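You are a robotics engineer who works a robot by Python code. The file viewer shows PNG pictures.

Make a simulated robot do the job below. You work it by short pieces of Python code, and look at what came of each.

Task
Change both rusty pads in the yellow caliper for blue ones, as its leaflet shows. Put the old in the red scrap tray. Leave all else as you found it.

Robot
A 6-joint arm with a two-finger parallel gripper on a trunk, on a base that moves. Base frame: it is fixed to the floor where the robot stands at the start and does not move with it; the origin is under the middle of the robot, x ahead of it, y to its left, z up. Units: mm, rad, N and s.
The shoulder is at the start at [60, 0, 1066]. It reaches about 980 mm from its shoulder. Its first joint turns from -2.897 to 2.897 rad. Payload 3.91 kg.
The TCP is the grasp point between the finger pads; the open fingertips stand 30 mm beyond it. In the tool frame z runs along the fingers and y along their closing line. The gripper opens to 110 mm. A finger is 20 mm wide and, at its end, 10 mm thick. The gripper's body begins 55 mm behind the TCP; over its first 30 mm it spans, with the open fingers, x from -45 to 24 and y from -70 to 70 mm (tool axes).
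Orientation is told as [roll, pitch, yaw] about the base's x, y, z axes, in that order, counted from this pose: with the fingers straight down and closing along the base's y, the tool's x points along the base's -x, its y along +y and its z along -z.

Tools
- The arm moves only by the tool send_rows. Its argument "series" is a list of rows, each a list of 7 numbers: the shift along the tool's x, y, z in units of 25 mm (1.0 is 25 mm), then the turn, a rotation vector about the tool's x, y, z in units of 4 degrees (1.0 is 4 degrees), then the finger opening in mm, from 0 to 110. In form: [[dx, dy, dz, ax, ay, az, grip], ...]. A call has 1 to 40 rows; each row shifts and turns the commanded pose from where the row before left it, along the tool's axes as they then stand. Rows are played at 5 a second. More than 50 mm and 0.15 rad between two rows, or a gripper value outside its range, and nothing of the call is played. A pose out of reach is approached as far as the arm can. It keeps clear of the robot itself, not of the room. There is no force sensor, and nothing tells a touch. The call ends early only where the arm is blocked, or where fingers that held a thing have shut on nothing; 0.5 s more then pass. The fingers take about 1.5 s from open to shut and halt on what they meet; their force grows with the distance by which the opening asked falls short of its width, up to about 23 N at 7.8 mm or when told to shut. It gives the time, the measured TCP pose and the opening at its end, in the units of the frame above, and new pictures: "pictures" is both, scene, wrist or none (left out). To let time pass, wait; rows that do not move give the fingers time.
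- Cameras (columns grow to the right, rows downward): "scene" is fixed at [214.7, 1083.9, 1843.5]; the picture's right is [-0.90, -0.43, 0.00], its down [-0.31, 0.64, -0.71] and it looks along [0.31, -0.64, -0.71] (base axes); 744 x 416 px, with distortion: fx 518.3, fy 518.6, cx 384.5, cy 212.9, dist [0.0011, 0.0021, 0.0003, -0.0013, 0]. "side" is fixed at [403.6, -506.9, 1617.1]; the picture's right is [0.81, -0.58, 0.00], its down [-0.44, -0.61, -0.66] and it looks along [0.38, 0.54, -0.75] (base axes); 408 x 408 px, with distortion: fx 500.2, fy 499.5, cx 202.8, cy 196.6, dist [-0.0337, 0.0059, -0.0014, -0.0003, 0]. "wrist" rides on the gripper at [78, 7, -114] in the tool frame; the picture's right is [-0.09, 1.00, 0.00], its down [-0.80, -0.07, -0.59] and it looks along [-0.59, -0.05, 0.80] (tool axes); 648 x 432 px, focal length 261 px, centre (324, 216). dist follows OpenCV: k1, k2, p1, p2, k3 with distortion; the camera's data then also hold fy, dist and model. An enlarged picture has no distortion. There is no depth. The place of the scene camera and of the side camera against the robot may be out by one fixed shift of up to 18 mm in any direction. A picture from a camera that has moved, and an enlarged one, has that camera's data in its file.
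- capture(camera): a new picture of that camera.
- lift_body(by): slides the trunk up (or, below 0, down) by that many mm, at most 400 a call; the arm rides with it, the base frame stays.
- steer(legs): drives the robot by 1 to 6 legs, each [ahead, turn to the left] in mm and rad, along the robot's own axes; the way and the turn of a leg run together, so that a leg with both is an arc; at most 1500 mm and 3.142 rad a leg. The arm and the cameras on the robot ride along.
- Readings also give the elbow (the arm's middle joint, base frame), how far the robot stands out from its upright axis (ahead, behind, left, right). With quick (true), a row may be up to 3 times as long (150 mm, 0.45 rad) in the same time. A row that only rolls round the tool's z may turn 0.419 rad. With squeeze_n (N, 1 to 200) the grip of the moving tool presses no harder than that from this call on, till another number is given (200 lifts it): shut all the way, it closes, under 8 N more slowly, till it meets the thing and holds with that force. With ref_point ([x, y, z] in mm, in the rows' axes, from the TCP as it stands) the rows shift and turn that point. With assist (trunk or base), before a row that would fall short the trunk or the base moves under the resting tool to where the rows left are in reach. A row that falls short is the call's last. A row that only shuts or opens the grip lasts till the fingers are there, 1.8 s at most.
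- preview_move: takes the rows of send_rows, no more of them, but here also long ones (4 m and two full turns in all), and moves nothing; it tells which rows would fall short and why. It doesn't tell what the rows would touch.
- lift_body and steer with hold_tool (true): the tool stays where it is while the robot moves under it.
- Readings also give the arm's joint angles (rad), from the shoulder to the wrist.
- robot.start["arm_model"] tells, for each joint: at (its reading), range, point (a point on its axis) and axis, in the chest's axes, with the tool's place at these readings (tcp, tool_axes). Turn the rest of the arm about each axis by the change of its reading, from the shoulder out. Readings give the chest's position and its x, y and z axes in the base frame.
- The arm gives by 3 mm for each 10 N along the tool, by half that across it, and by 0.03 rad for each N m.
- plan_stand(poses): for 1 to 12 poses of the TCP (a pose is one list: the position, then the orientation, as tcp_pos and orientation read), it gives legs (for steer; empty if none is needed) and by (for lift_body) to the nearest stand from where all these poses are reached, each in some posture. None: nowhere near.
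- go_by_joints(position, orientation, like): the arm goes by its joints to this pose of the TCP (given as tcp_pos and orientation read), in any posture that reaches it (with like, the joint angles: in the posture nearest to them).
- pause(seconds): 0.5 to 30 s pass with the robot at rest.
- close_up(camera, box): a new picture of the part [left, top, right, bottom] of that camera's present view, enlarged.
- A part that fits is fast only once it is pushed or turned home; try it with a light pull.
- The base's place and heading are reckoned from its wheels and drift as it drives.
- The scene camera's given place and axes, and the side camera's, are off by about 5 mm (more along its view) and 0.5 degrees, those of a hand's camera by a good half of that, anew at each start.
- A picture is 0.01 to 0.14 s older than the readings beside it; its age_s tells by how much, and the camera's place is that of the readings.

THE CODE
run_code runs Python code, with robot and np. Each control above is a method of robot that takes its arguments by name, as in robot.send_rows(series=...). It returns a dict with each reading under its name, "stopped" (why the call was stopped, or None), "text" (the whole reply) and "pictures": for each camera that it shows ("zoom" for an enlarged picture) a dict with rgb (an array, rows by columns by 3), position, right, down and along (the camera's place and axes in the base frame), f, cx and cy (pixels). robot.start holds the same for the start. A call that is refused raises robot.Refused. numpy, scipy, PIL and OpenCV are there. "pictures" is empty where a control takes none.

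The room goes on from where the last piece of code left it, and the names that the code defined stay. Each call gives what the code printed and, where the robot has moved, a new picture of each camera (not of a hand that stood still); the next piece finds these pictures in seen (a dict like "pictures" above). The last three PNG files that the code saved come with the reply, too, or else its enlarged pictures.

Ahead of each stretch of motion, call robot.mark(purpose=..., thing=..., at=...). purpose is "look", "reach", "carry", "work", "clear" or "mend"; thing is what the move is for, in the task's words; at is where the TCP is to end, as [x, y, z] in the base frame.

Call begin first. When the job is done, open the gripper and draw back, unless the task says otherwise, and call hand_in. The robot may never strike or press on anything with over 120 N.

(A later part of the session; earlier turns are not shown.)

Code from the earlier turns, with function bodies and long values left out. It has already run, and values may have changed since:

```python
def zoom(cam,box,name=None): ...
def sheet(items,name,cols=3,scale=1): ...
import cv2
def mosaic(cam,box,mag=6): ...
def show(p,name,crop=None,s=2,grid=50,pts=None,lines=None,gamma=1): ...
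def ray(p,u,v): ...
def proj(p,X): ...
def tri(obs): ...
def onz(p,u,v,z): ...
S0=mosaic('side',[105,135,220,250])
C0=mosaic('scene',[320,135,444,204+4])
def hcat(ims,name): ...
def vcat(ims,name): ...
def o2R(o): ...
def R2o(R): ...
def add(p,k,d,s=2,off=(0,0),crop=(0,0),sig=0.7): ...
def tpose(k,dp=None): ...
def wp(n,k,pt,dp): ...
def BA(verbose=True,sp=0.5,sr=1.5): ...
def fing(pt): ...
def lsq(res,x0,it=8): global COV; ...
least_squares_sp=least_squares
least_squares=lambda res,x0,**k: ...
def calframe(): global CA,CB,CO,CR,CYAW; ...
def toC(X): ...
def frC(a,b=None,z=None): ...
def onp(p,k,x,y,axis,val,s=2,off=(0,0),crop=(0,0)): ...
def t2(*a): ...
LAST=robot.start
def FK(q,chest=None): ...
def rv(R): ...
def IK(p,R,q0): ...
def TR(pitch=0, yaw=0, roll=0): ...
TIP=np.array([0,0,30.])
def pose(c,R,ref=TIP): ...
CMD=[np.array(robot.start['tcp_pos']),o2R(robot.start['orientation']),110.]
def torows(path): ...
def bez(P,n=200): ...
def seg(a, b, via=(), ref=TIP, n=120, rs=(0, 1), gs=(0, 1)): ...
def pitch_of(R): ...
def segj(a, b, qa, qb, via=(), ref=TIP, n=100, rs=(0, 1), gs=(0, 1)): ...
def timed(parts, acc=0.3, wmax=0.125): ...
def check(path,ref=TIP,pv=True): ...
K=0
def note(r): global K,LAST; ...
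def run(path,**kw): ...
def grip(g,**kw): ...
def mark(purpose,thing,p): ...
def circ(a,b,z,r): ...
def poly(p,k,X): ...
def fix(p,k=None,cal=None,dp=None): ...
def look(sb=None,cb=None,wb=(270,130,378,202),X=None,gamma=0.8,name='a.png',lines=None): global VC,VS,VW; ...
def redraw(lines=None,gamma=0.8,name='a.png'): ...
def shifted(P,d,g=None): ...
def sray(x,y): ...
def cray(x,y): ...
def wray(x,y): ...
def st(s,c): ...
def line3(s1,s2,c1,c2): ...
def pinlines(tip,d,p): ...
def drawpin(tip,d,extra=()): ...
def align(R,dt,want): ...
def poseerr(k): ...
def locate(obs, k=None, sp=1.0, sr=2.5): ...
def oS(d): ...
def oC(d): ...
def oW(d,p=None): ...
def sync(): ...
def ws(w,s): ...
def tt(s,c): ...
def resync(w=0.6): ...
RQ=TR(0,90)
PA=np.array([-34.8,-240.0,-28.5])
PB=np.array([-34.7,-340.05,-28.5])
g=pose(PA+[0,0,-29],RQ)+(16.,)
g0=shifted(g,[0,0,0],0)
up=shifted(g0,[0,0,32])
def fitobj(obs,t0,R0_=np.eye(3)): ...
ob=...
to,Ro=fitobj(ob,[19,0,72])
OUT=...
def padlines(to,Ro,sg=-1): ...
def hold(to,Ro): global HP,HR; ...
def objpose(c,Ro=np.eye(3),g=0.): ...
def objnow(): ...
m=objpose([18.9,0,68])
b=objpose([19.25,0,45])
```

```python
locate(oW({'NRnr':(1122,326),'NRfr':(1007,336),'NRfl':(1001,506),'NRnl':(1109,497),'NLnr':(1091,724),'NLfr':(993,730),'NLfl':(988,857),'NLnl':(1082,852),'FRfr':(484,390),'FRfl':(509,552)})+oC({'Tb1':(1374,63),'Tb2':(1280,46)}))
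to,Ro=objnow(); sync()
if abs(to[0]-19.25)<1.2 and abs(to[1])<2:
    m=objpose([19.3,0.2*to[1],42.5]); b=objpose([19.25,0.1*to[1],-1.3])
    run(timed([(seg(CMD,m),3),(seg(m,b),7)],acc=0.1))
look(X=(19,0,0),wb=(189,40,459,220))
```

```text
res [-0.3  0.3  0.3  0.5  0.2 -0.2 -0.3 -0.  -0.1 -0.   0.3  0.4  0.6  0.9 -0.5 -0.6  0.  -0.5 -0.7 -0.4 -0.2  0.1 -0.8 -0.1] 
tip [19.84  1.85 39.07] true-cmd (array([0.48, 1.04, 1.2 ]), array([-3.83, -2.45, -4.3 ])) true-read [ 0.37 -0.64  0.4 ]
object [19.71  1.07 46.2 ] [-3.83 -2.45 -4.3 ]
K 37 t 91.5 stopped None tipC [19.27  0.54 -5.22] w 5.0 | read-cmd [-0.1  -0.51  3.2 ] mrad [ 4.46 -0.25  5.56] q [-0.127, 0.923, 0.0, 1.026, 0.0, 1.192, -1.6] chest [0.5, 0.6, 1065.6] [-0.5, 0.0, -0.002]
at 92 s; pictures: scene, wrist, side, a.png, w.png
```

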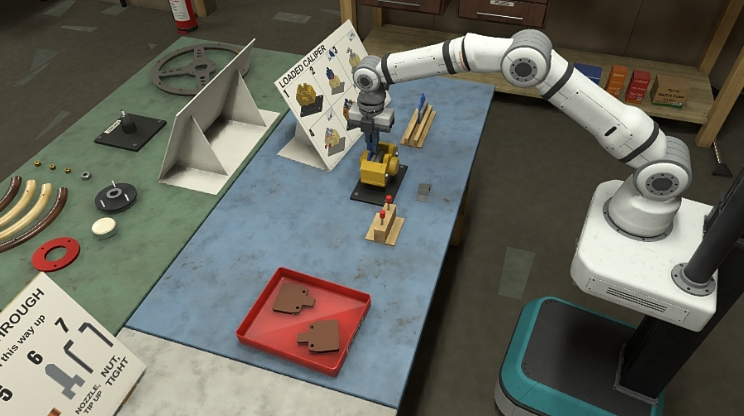

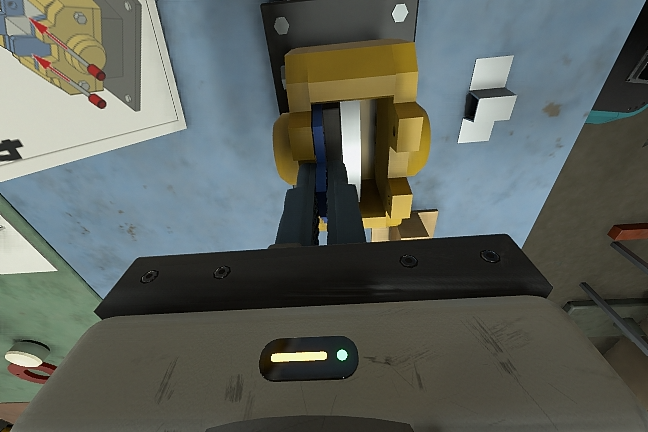

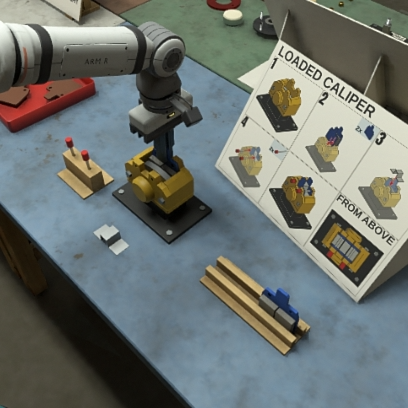

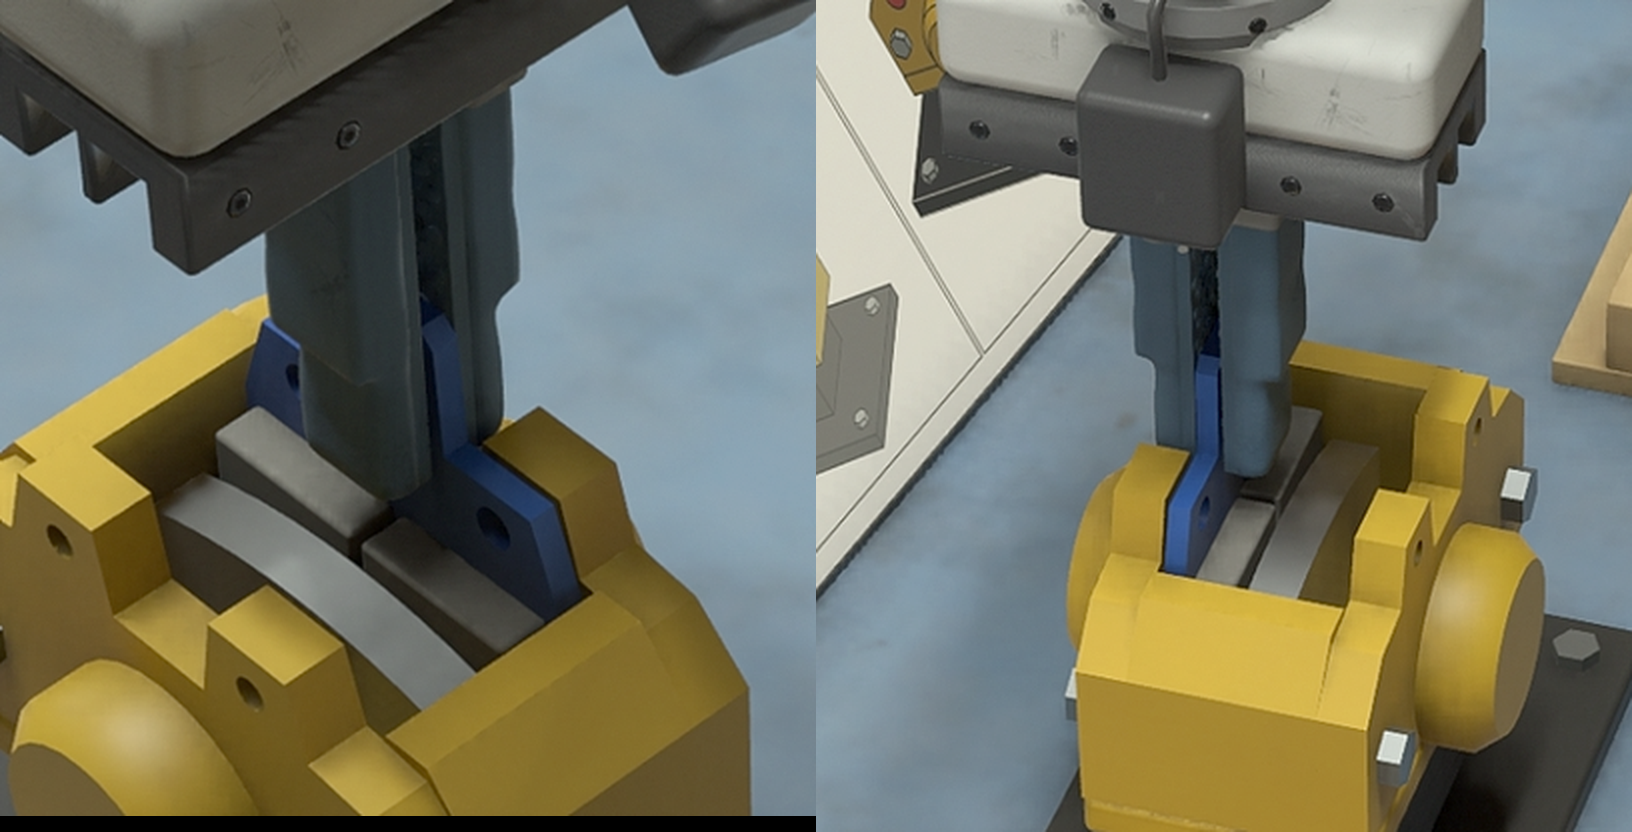

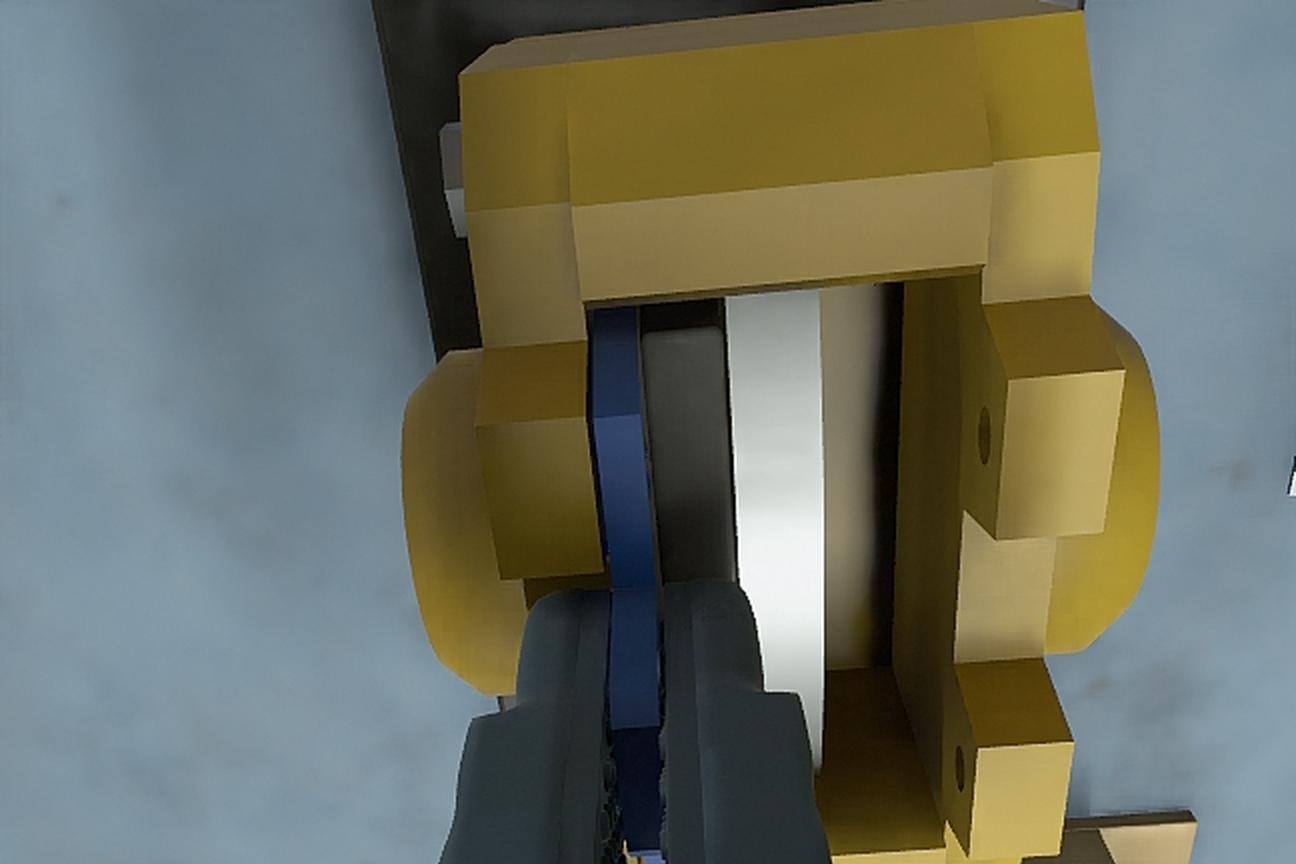

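```python
locate(oW({'NRnr':(1125,370),'NRfr':(1008,379),'NRfl':(997,540),'NRnl':(1104,533),'NLnr':(1074,741),'NLfr':(978,746),'NLnl':(1063,856),'FRfr':(474,426),'FRfl':(501,579),'FRnl':(603,571),'FRnr':(586,416)})+oC({'Tb1':(1383,202),'Tb2':(1290,186),'Tb4':(979,129)}))
objnow()
print('new pad',st((531,521),(1188,493)),ws((640,414),(531,521)),ws((595,417),(554,506)))
print('new shoulder side',onp(VS,K,531,521,0,16.75),'old',onp(S0,0,848,359,0,16.75))
print('new shoulder scene',onp(VC,K,1192,494,1,32,off=(816,0),crop=(168,0)),'old',onp(C0,0,594,238,1,32))
to,Ro=objnow(); redraw(padlines(to,Ro))
```

```text
res [ 0.3  0.2  0.5  0.2 -0.9  0.2 -0.3  0.1  0.5  0.2  0.6  0.5 -2.2 -1.3  0.5 -0.2 -0.3  0.1 -0.3  0.3  0.1 -0.5 -0.6  0.4 -0.5 -0.2 -0.2 -0.3] 
tip [19.07  1.07 -6.83] true-cmd (array([-0.29,  0.16,  1.6 ]), array([ 4.18, -2.08,  3.89])) true-read [-0.25  0.54 -1.61]
object [18.95  0.24  0.29] [ 4.18 -2.08  3.89]
new pad (array([ 33.6 ,  -9.01, -31.  ]), 2.21) (array([ 16.69, -31.49,  -0.71]), 0.01) (array([ 21.55, -31.55,  -0.74]), 0.02)
new shoulder side [ 16.75 -31.43  -0.8 ] old [ 16.75 -31.91  -1.16]
new shoulder scene [15.82 32.    3.21] old [16.8  32.    0.67]
object [18.95  0.24  0.29] [ 4.18 -2.08  3.89]
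at 92 s; pictures: a.png, w.png
```

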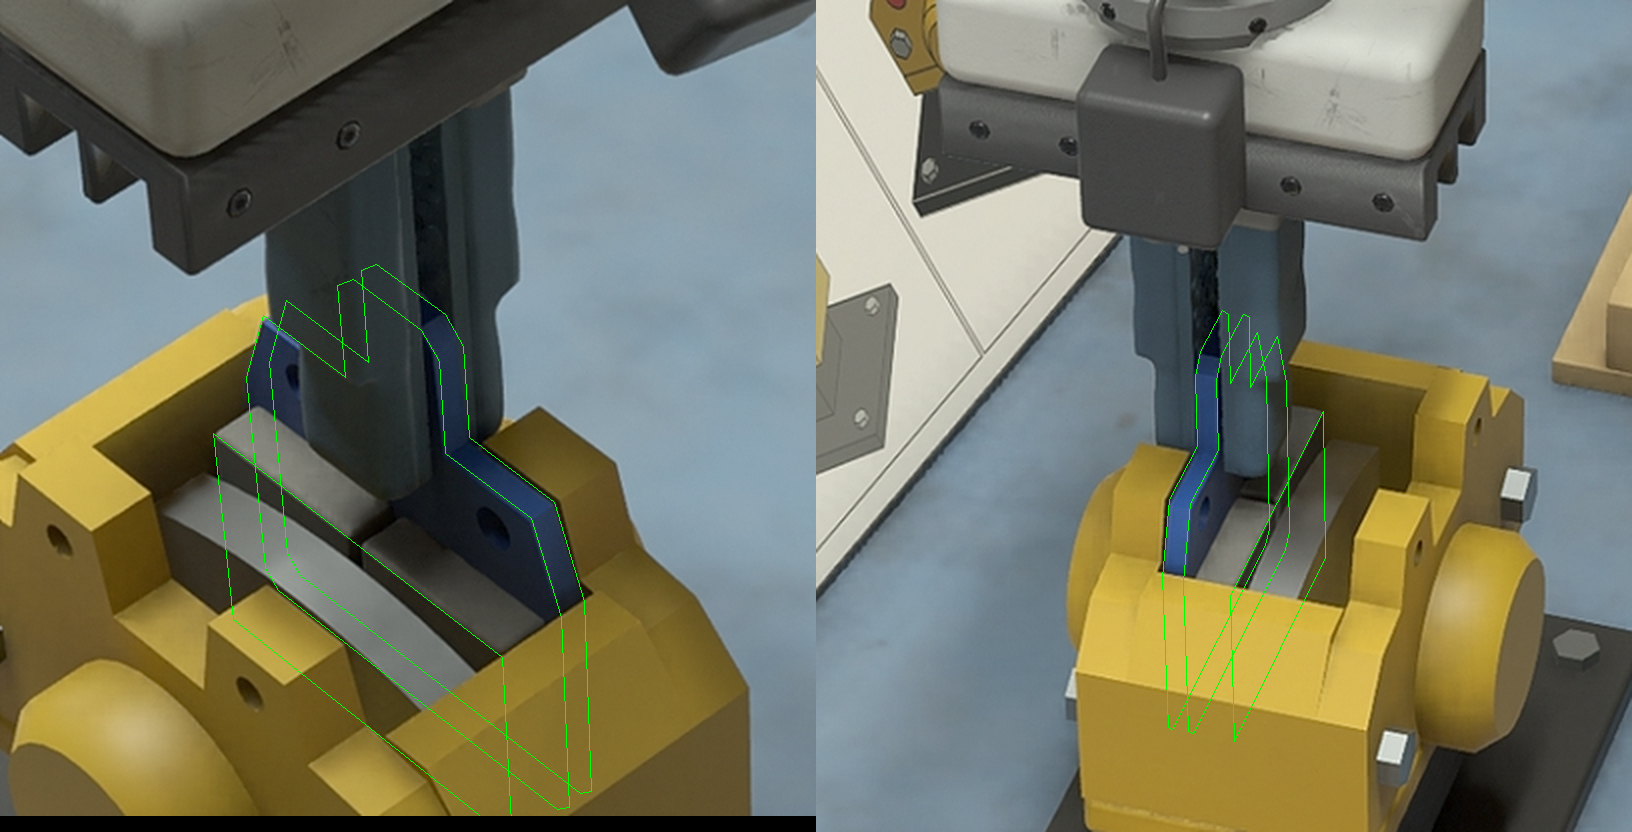

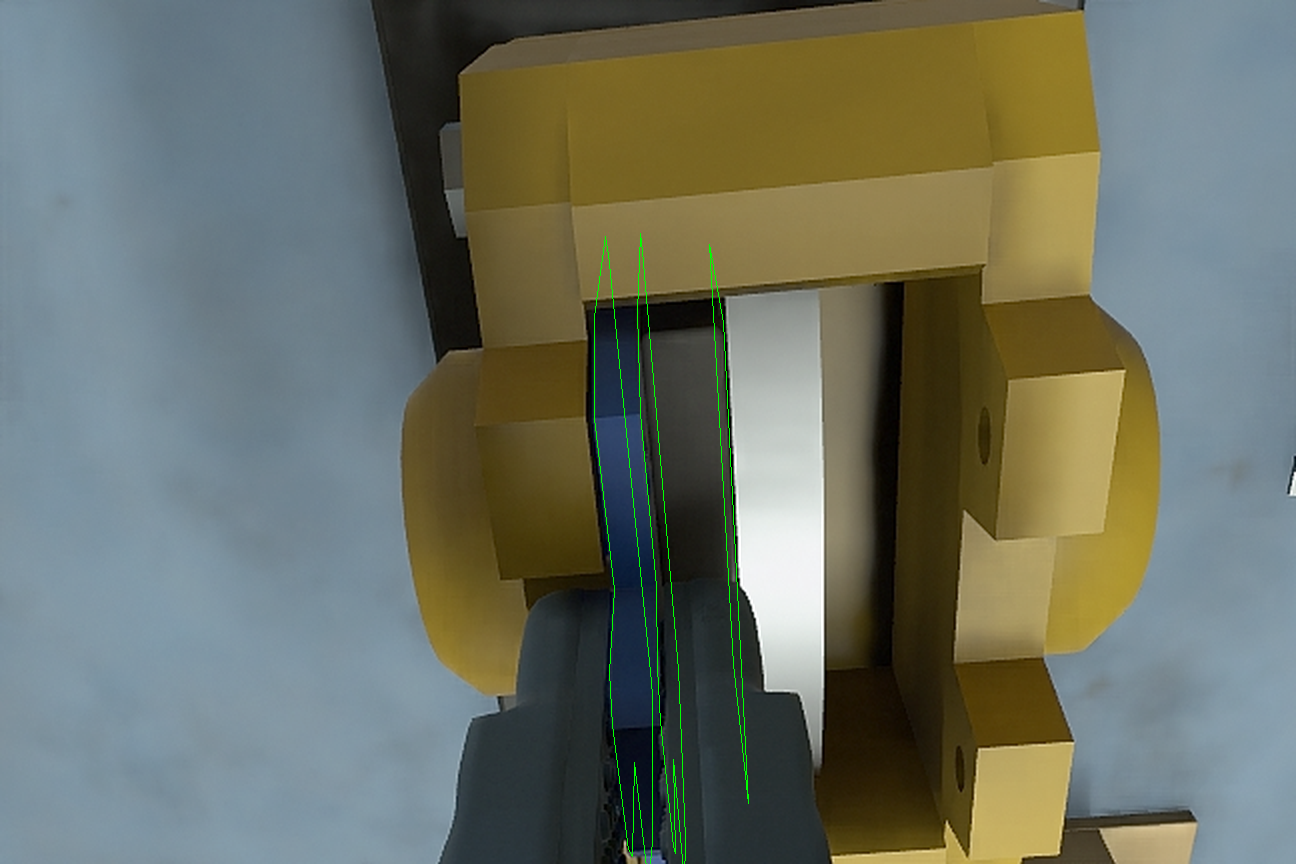

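```python
sync()
a0=(CMD[0],CMD[1],20.); a1=shifted(a0,[0,0,36]); top=pose(PB+[0,0,8],RQ)+(20.,)
mark('clear','first blue pad in the caliper',a1[0]); grip(20)
path=timed([(seg(a0,a1),16),(seg(a1,top,via=[(19,0,75),(-10,-170,60),(-34.7,-340,50)]),40)]); print([toC(p+R@TIP).round(0).tolist() for p,R,_ in path])
mark('reach','second blue pad in the rack',pose(PB+[0,0,-29],RQ)[0]); run(path)
look(X=PB+[0,0,-10],wb=(189,50,459,230))
```

```text
K 38 t 92.3 stopped None tipC [18.95  0.55 -8.52] w 19.7 | read-cmd [-0.06 -0.59 -1.69] mrad [2.28 1.84 1.67] q [-0.126, 0.927, 0.0, 1.025, 0.002, 1.19, -1.602] chest [0.5, 0.6, 1065.6] [-0.5, 0.0, -0.002]
[[19.0, 1.0, -1.0], [19.0, 1.0, 14.0], [19.0, 1.0, 30.0], [17.0, -12.0, 46.0], [12.0, -44.0, 55.0], [5.0, -83.0, 58.0], [-1.0, -122.0, 58.0], [-7.0, -161.0, 55.0], [-13.0, -200.0, 51.0], [-19.0, -238.0, 44.0], [-25.0, -276.0, 35.0], [-30.0, -311.0, 20.0], [-34.0, -333.0, 1.0], [-35.0, -340.0, -15.0], [-35.0, -340.0, -20.0]]
K 39 t 95.7 stopped None tipC [ -34.83 -339.43  -21.12] w 19.7 | read-cmd [-0.1   0.53 -0.62] mrad [3.   1.01 3.39] q [0.356, 1.082, 0.0, 0.752, 0.0, 1.307, -2.084] chest [0.5, 0.6, 1065.6] [-0.5, 0.0, -0.002]
at 96 s; pictures: scene, wrist, side, a.png, w.png
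```

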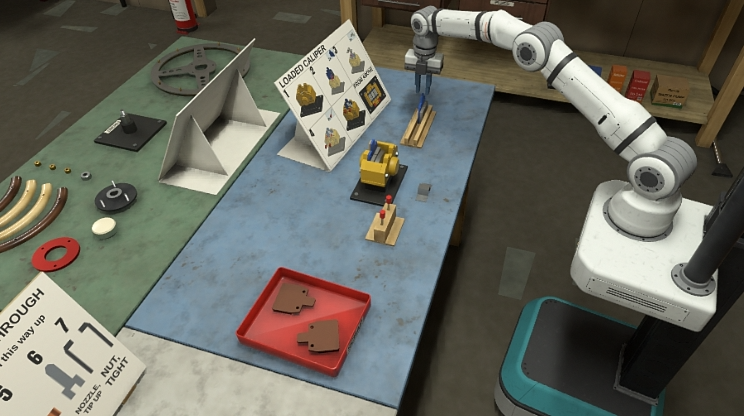

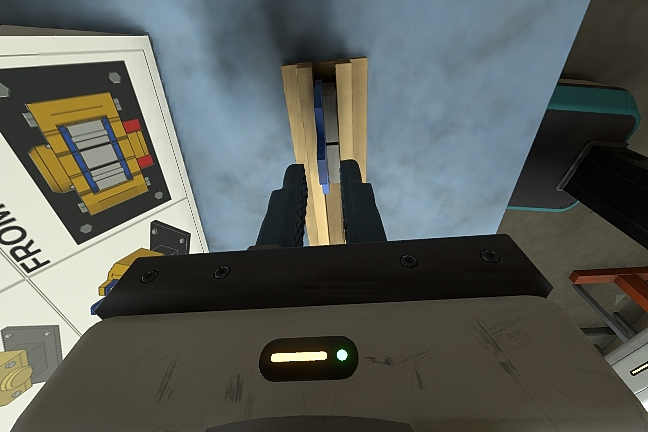

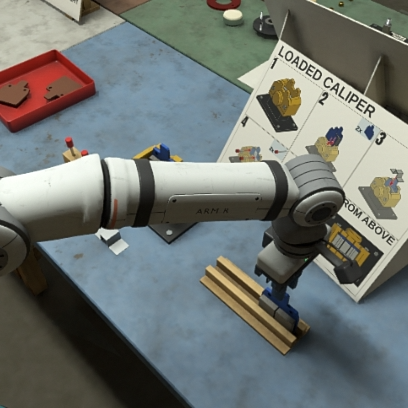

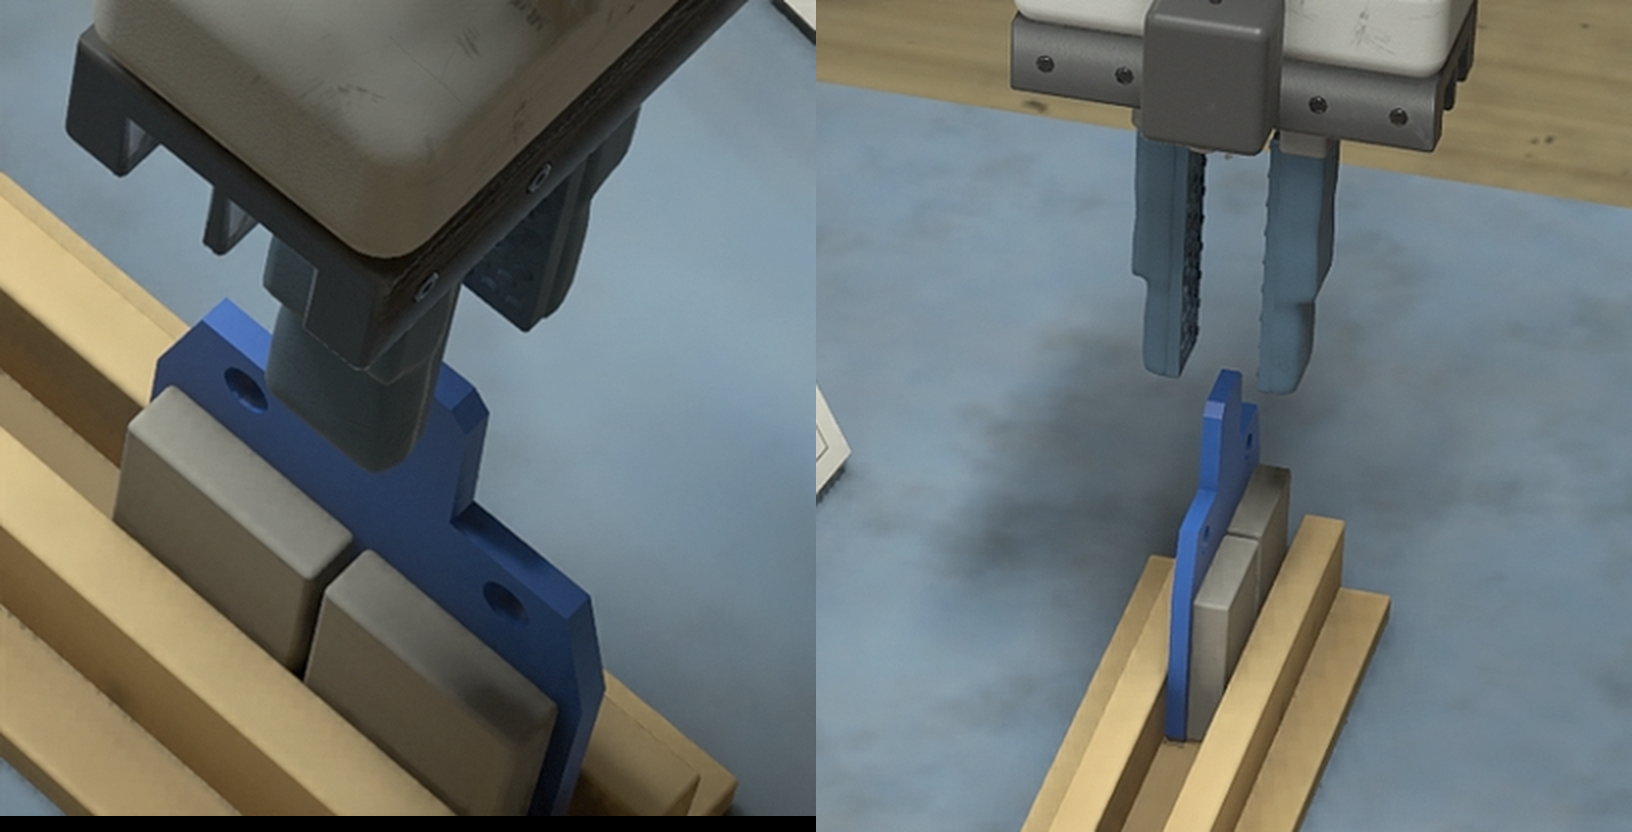

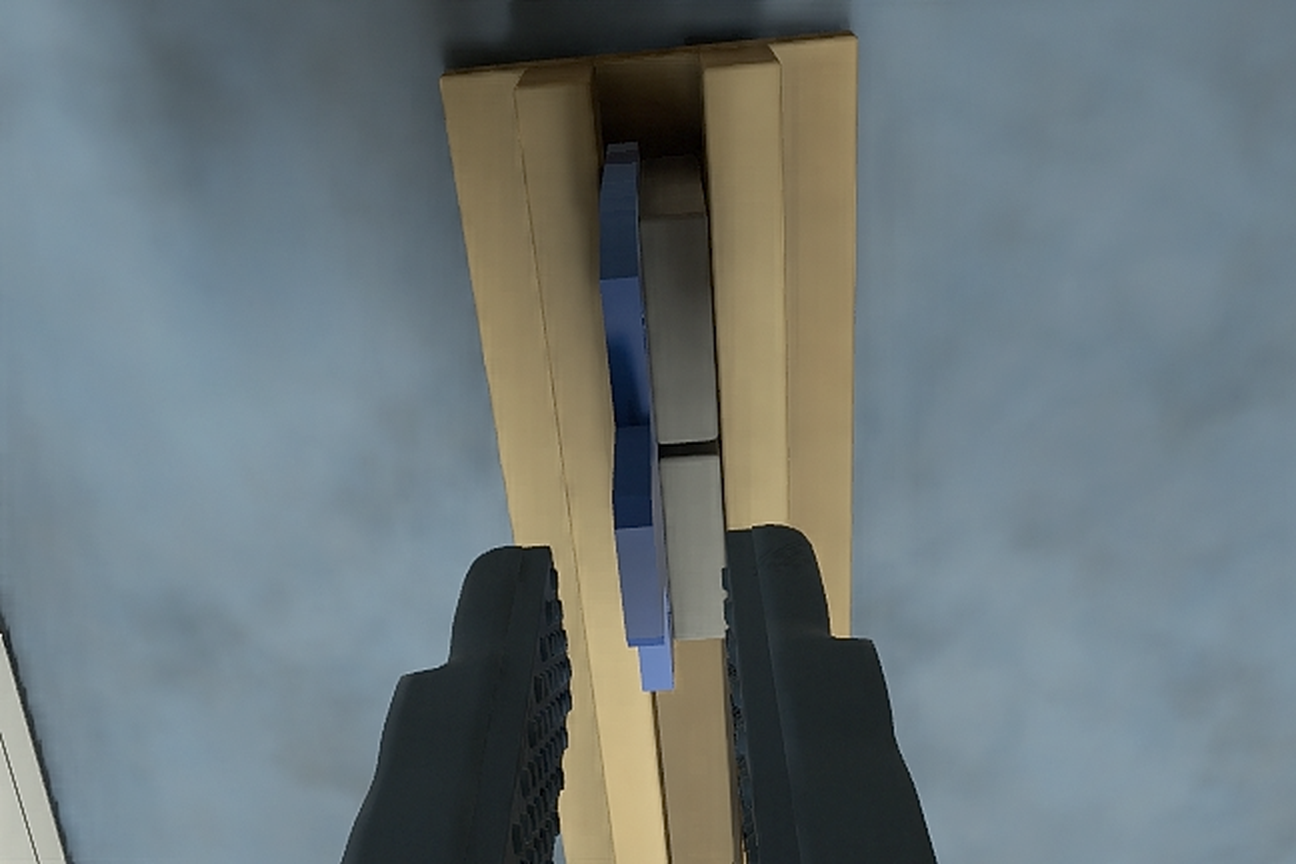

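```python
locate(oS({'T-tp':(526,333)})+oC({'T-tm':(1179,378),'Tb1':(1399,116),'Tb2':(1317,104),'Tb3':(1124,75),'Tb4':(1045,63)})+oW({'Rnr':(857,36),(-32.2,-308.05,-52.5):(642,692),(-37.2,-308.05,-52.5):(674,690),(-32.1,-372.05,-52.5):(600,280),(-37.1,-372.05,-52.5):(638,278)})); sync()
m=pose(PB+[0,0,-4],RQ)+(18.,); g=pose(PB+[0,0,-28.5],RQ)+(16.,); g0=shifted(g,[0,0,0],0); up=shifted(g0,[0,0,32])
run(timed([(seg(CMD,m),10),(seg(m,g),10)],acc=0.2)+[g0])
RN=TR(0,-90)
if 2<LAST['width']<6.5:
    top=pose([-19.0,0,66],RN)+(0.,)
    Pp=bez([up[0]+up[1]@TIP]+[frC(v) for v in[(-34.7,-340,70),(-45,-150,95),(-19,0,110)]]+[top[0]+top[1]@TIP],200); d=[]
    for s,x in zip(np.linspace(0,1,200),Pp):
        u=np.clip((s-0.03)/0.77,0,1); u=0.6*u+0.4*u*u*(3-2*u); R=TR(0,90-180*u); d.append((x-R@TIP,R,0.))
    path=timed([(seg(CMD,up),12),(d,26)],acc=0.15,wmax=0.14); check(path)
    mark('carry','second blue pad into the near slot of the caliper',pose([-19.25,0,-6],RN)[0]); run(path)
look(X=(-19,0,25),wb=(216,40,432,184))
```

```text
res [-1.2  0.7  0.3 -0.4 -0.2 -0.   0.3 -0.2  0.5 -0.3  0.1 -0.3 -0.6 -0.2  1.   0.2  0.2  0.1  0.6  0.3  0.5 -0.5] 
tip [ -35.27 -339.69  -21.73] true-cmd (array([-0.57,  0.36, -1.23]), array([1.49, 2.11, 4.37])) true-read [-0.41 -0.22 -0.6 ]
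K 40 t 97.6 stopped None tipC [ -34.22 -339.76  -58.52] w 4.9 | read-cmd [ 0.57  0.23 -1.52] mrad [ 2.01  3.   -4.61] q [0.356, 1.122, 0.0, 0.773, 0.0, 1.248, -2.075] chest [0.5, 0.6, 1065.6] [-0.5, 0.0, -0.002]
[ -35. -340.  -54.] 0 0 [ 0.36  1.12  0.    0.77 -0.    1.25 -2.08] 0.0
[ -35. -340.  -45.] 0 0 [ 0.36  1.11  0.    0.76 -0.    1.27 -2.08] 0.0
[ -35. -340.  -33.] 0 0 [ 0.36  1.1   0.    0.75 -0.    1.29 -2.08] 0.0
[ -35. -340.  -21.] 0 0 [ 0.36  1.09  0.    0.74 -0.    1.31 -2.08] 0.0
[ -35. -338.  -10.] 0 0 [ 0.35  1.08  0.    0.73 -0.    1.33 -2.05] 0.0
[ -35. -335.   -1.] 0 0 [ 0.35  1.06  0.    0.74 -0.    1.34 -1.97] 0.0
[ -35. -330.    9.] 0 0 [ 0.34  1.04  0.    0.75 -0.    1.35 -1.87] 0.0
[ -35. -322.   18.] 0 0 [ 0.34  1.02  0.    0.77 -0.    1.35 -1.75] 0.0
[ -36. -312.   28.] 0 0 [ 0.32  0.99  0.    0.79 -0.    1.35 -1.6 ] 0.0
[ -36. -301.   36.] 0 0 [ 0.31  0.97  0.    0.82 -0.    1.35 -1.45] 0.0
[ -36. -289.   44.] 0 0 [ 0.29  0.94  0.    0.85 -0.    1.35 -1.3 ] 0.0
[ -36. -276.   50.] 0 0 [ 0.28  0.92  0.    0.88 -0.    1.34 -1.14] 0.0
[ -36. -263.   56.] 0 0 [ 0.26  0.89  0.    0.91 -0.    1.34 -0.99] 0.0
[ -36. -249.   61.] 0 0 [ 0.24  0.87  0.    0.94 -0.    1.33 -0.83] 0.0
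[ -36. -236.   66.] 0 0 [ 0.22  0.85  0.    0.97 -0.    1.32 -0.67] 0.0
[ -36. -222.   70.] 0 0 [ 0.21  0.83  0.    0.99 -0.    1.32 -0.51] 0.0
[ -35. -207.   74.] 0 0 [ 0.19  0.81  0.    1.01  0.    1.31 -0.35] 0.0
[ -35. -193.   77.] 0 0 [ 0.17  0.8   0.    1.04  0.    1.31 -0.19] 0.0
[ -34. -178.   80.] 0 0 [ 0.15  0.78  0.    1.05  0.    1.31 -0.03] 0.0
[ -34. -164.   83.] 0 0 [0.12 0.77 0.   1.07 0.   1.3  0.13] 0.0
[ -33. -149.   85.] 0 0 [0.1  0.76 0.   1.08 0.   1.3  0.29] 0.0
[ -32. -134.   87.] 0 0 [0.08 0.75 0.   1.1  0.   1.3  0.45] 0.0
[ -31. -118.   89.] 0 0 [0.06 0.74 0.   1.11 0.   1.29 0.61] 0.0
[ -30. -103.   90.] 0 0 [0.03 0.73 0.   1.12 0.   1.29 0.77] 0.0
[-29. -87.  91.] 0 0 [0.01 0.73 0.   1.12 0.   1.29 0.94] 0.0
[-28. -72.  91.] 0 0 [-0.01  0.72  0.    1.13  0.    1.29  1.1 ] 0.0
[-26. -57.  91.] 0 0 [-0.04  0.72  0.    1.13  0.    1.29  1.25] 0.0
[-25. -45.  90.] 0 0 [-0.05  0.72  0.    1.13  0.    1.28  1.37] 0.0
[-24. -34.  89.] 0 0 [-0.07  0.73  0.    1.14  0.    1.28  1.47] 0.0
[-21. -17.  84.] 0 0 [-0.1   0.73  0.    1.14  0.    1.27  1.51] 0.0
[-20.  -4.  77.] 0 0 [-0.12  0.74  0.    1.14  0.    1.26  1.53] 0.0
[-19.  -0.  69.] 0 0 [-0.12  0.75  0.    1.15  0.    1.24  1.54] 0.0
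[-19.  -0.  66.] 0 0 [-0.12  0.75  0.    1.16  0.    1.24  1.54] 0.0
every row is in reach
K 41 t 104.7 stopped None tipC [-18.17   0.78  63.38] w 4.9 | read-cmd [ 0.92  0.9  -2.62] mrad [-3.99  3.01 -4.03] q [-0.124, 0.754, 0.0, 1.152, -0.003, 1.237, 1.546] chest [0.6, 0.6, 1065.6] [-0.5, 0.0, -0.002]
at 105 s; pictures: scene, wrist, side, a.png, w.png
```

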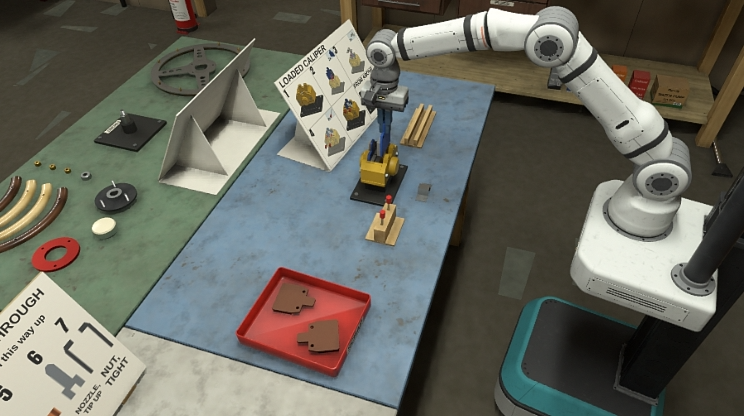

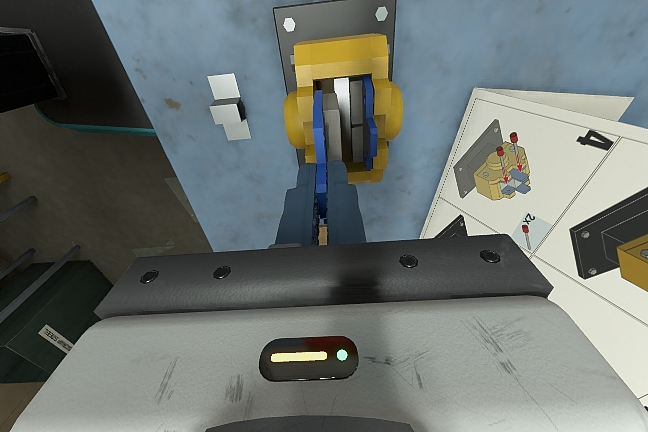

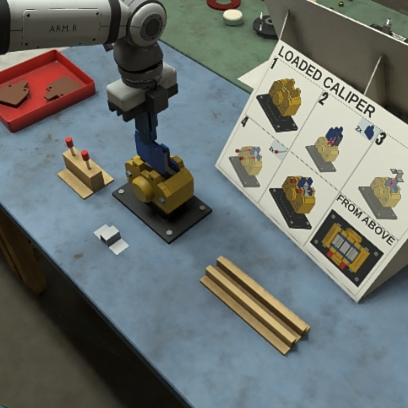

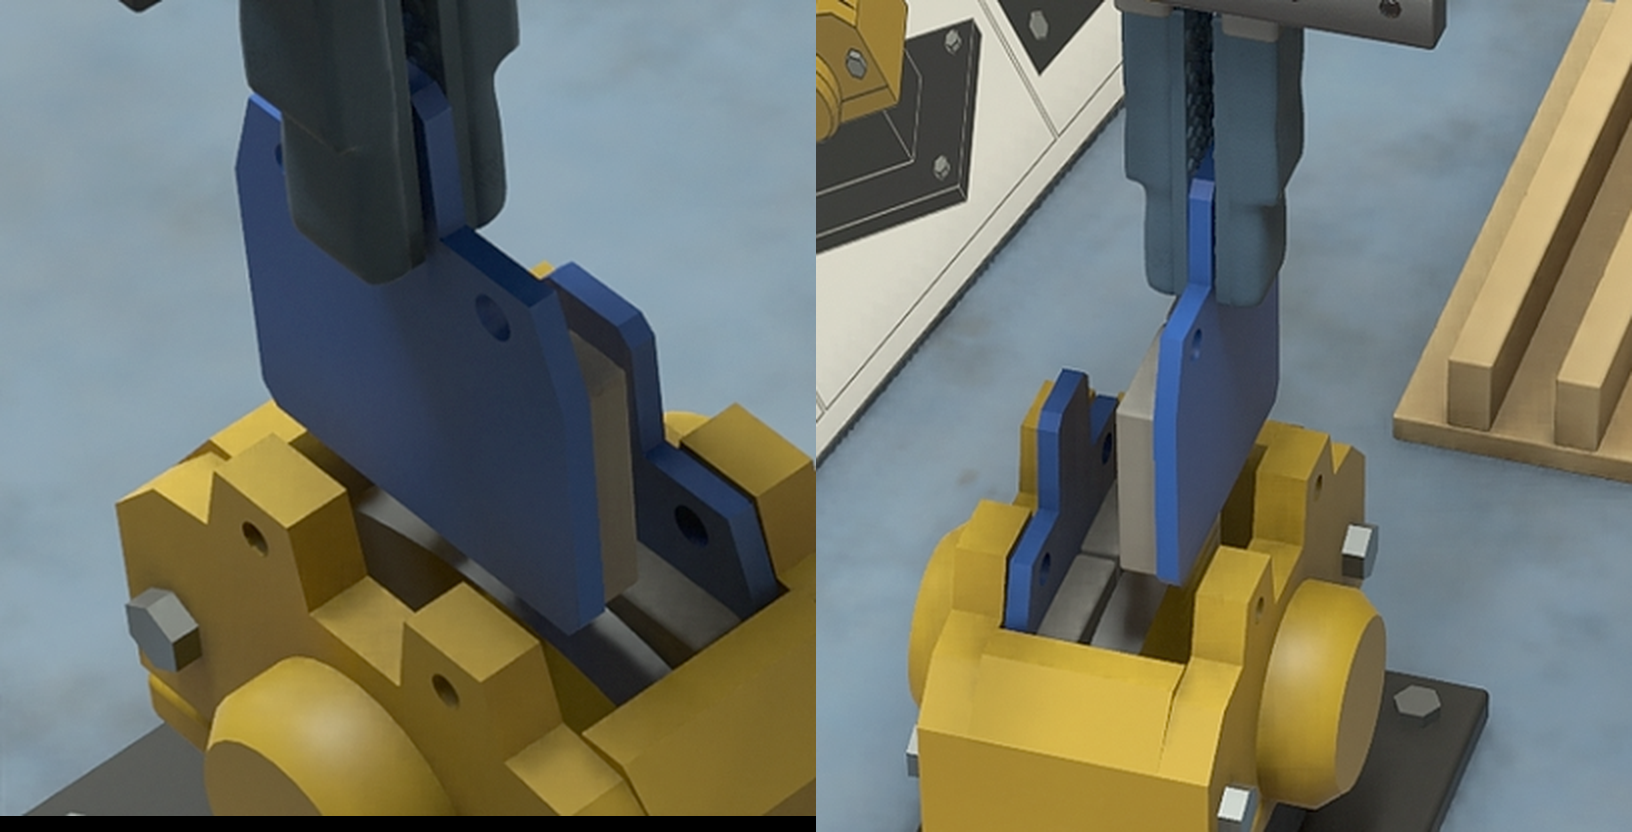

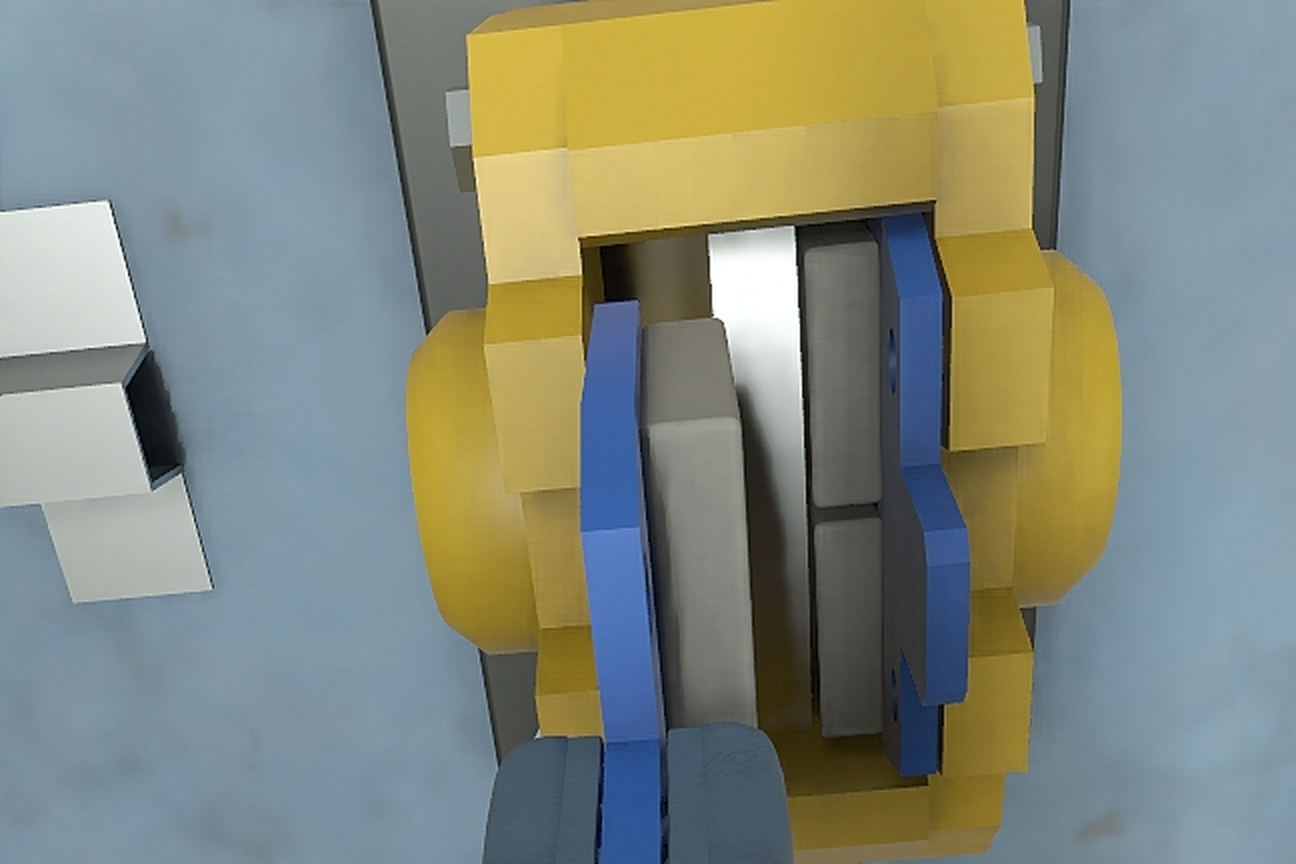

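```python
locate(oW({'FLfl':(1053,287),'FLnl':(951,295),'FLnr':(948,450),'FLfr':(1045,443),'FRfl':(1032,652),'FRfr':(1027,771),'FRnr':(943,776),'NLnl':(484,344),'NLnr':(503,493),'NRnl':(535,695),'NLfl':(582,335)}))
ob=oS({(-2.5,-32,0):(531,307),(2.5,-32,0):(555,291),(-2.5,32,0):(248,98),(-2.5,-12,0):(443,240),(2.5,-12,0):(467,226),(-2.5,-35,-66):(569,635),(-2.5,35,-66):(280,407)})+oC({(2.5,32,0):(1161,332),(-2.5,32,0):(1183,335),(2.5,38,-63):(1157,575),(-2.5,38,-63):(1178,579)})+oW({(-2.5,32,0):(581,532),(2.5,32,0):(640,528),(-2.5,12,0):(606,743),(2.5,12,0):(658,740),(-2.5,38,-63):(595,304),(2.5,38,-63):(639,301)})
to,Ro=fitobj(ob,[-19,0,70])
print('far pad'); fitobj(oW({(-2.5,32,0):(901,294),(2.5,32,0):(942,291),(-2.5,-32,0):(901,776),(2.5,-32,0):(937,774),(-2.5,12,0):(901,467),(2.5,12,0):(940,464)})+oS({(-2.5,-32,0):(727,519),(2.5,-32,0):(750,503),(-2.5,-8,24):(617,328),(2.5,-8,24):(641,312),(2.5,8,24):(573,261)})+oC({(2.5,32,0):(1009,561),(-2.5,32,0):(1031,564)}),[19,0,0])
sync(); hold(to,Ro)
if abs(to[0]+19)<2.5 and abs(to[1])<3 and to[2]>67.5 and np.linalg.norm(rv(Ro))<0.03:
    m=objpose([-18.6,0.3*to[1],to[2]-4]); b=objpose([-19.15,0,45])
    run(timed([(seg(CMD,m),5),(seg(m,b),7)],acc=0.12))
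    look(X=(-19,0,10),wb=(216,44,432,188))
```

```text
res [ 0.  -0.   0.8  2.2  0.9  0.5 -0.7 -0.9  0.9 -0.1 -0.3 -0.6 -0.6  0.9 -0.6  0.1  1.3 -0.3 -0.2 -0.7 -1.1 -0.3] 
tip [-17.39  -0.81  63.73] true-cmd (array([ 1.61, -0.81, -2.27]), array([-4.35,  2.04, -6.06])) true-read [ 0.75 -1.59  0.35]
obj res [-0.7  0.2  0.7 -0.   1.5 -0.9 -1.6 -0.1 -0.3 -1.3  0.5  0.2 -0.6 -0.8  0.1  1.9  0.1  2.6  0.4  1.5  0.6  1.6  0.5  1.  -0.7  0.3 -0.1  0.6  0.3
 -0.2  0.8  0.5 -0.1 -0.2] 
obj [-17.46  -1.43  69.22  -4.43   2.12  -5.46]
far pad
obj res [ 0.   1.5  0.4  0.7 -0.1  0.1 -1.  -0.6 -0.  -0.7  0.1 -1.2 -0.3 -1.5  0.1 -1.2  0.2 -0.   0.2  0.5  0.2  1.1  0.6 -0.3 -0.   0.3] 
obj [19.01  0.46 -0.63 -4.71 10.16  1.26]
K 42 t 106.1 stopped None tipC [-18.34   1.62  39.98] w 4.9 | read-cmd [0.82 1.11 0.46] mrad [-4.07  3.09 -3.43] q [-0.126, 0.77, 0.0, 1.19, -0.003, 1.183, 1.55] chest [0.7, 0.6, 1065.6] [-0.5, 0.0, -0.002]
at 106 s; pictures: scene, wrist, side, a.png, w.png
```

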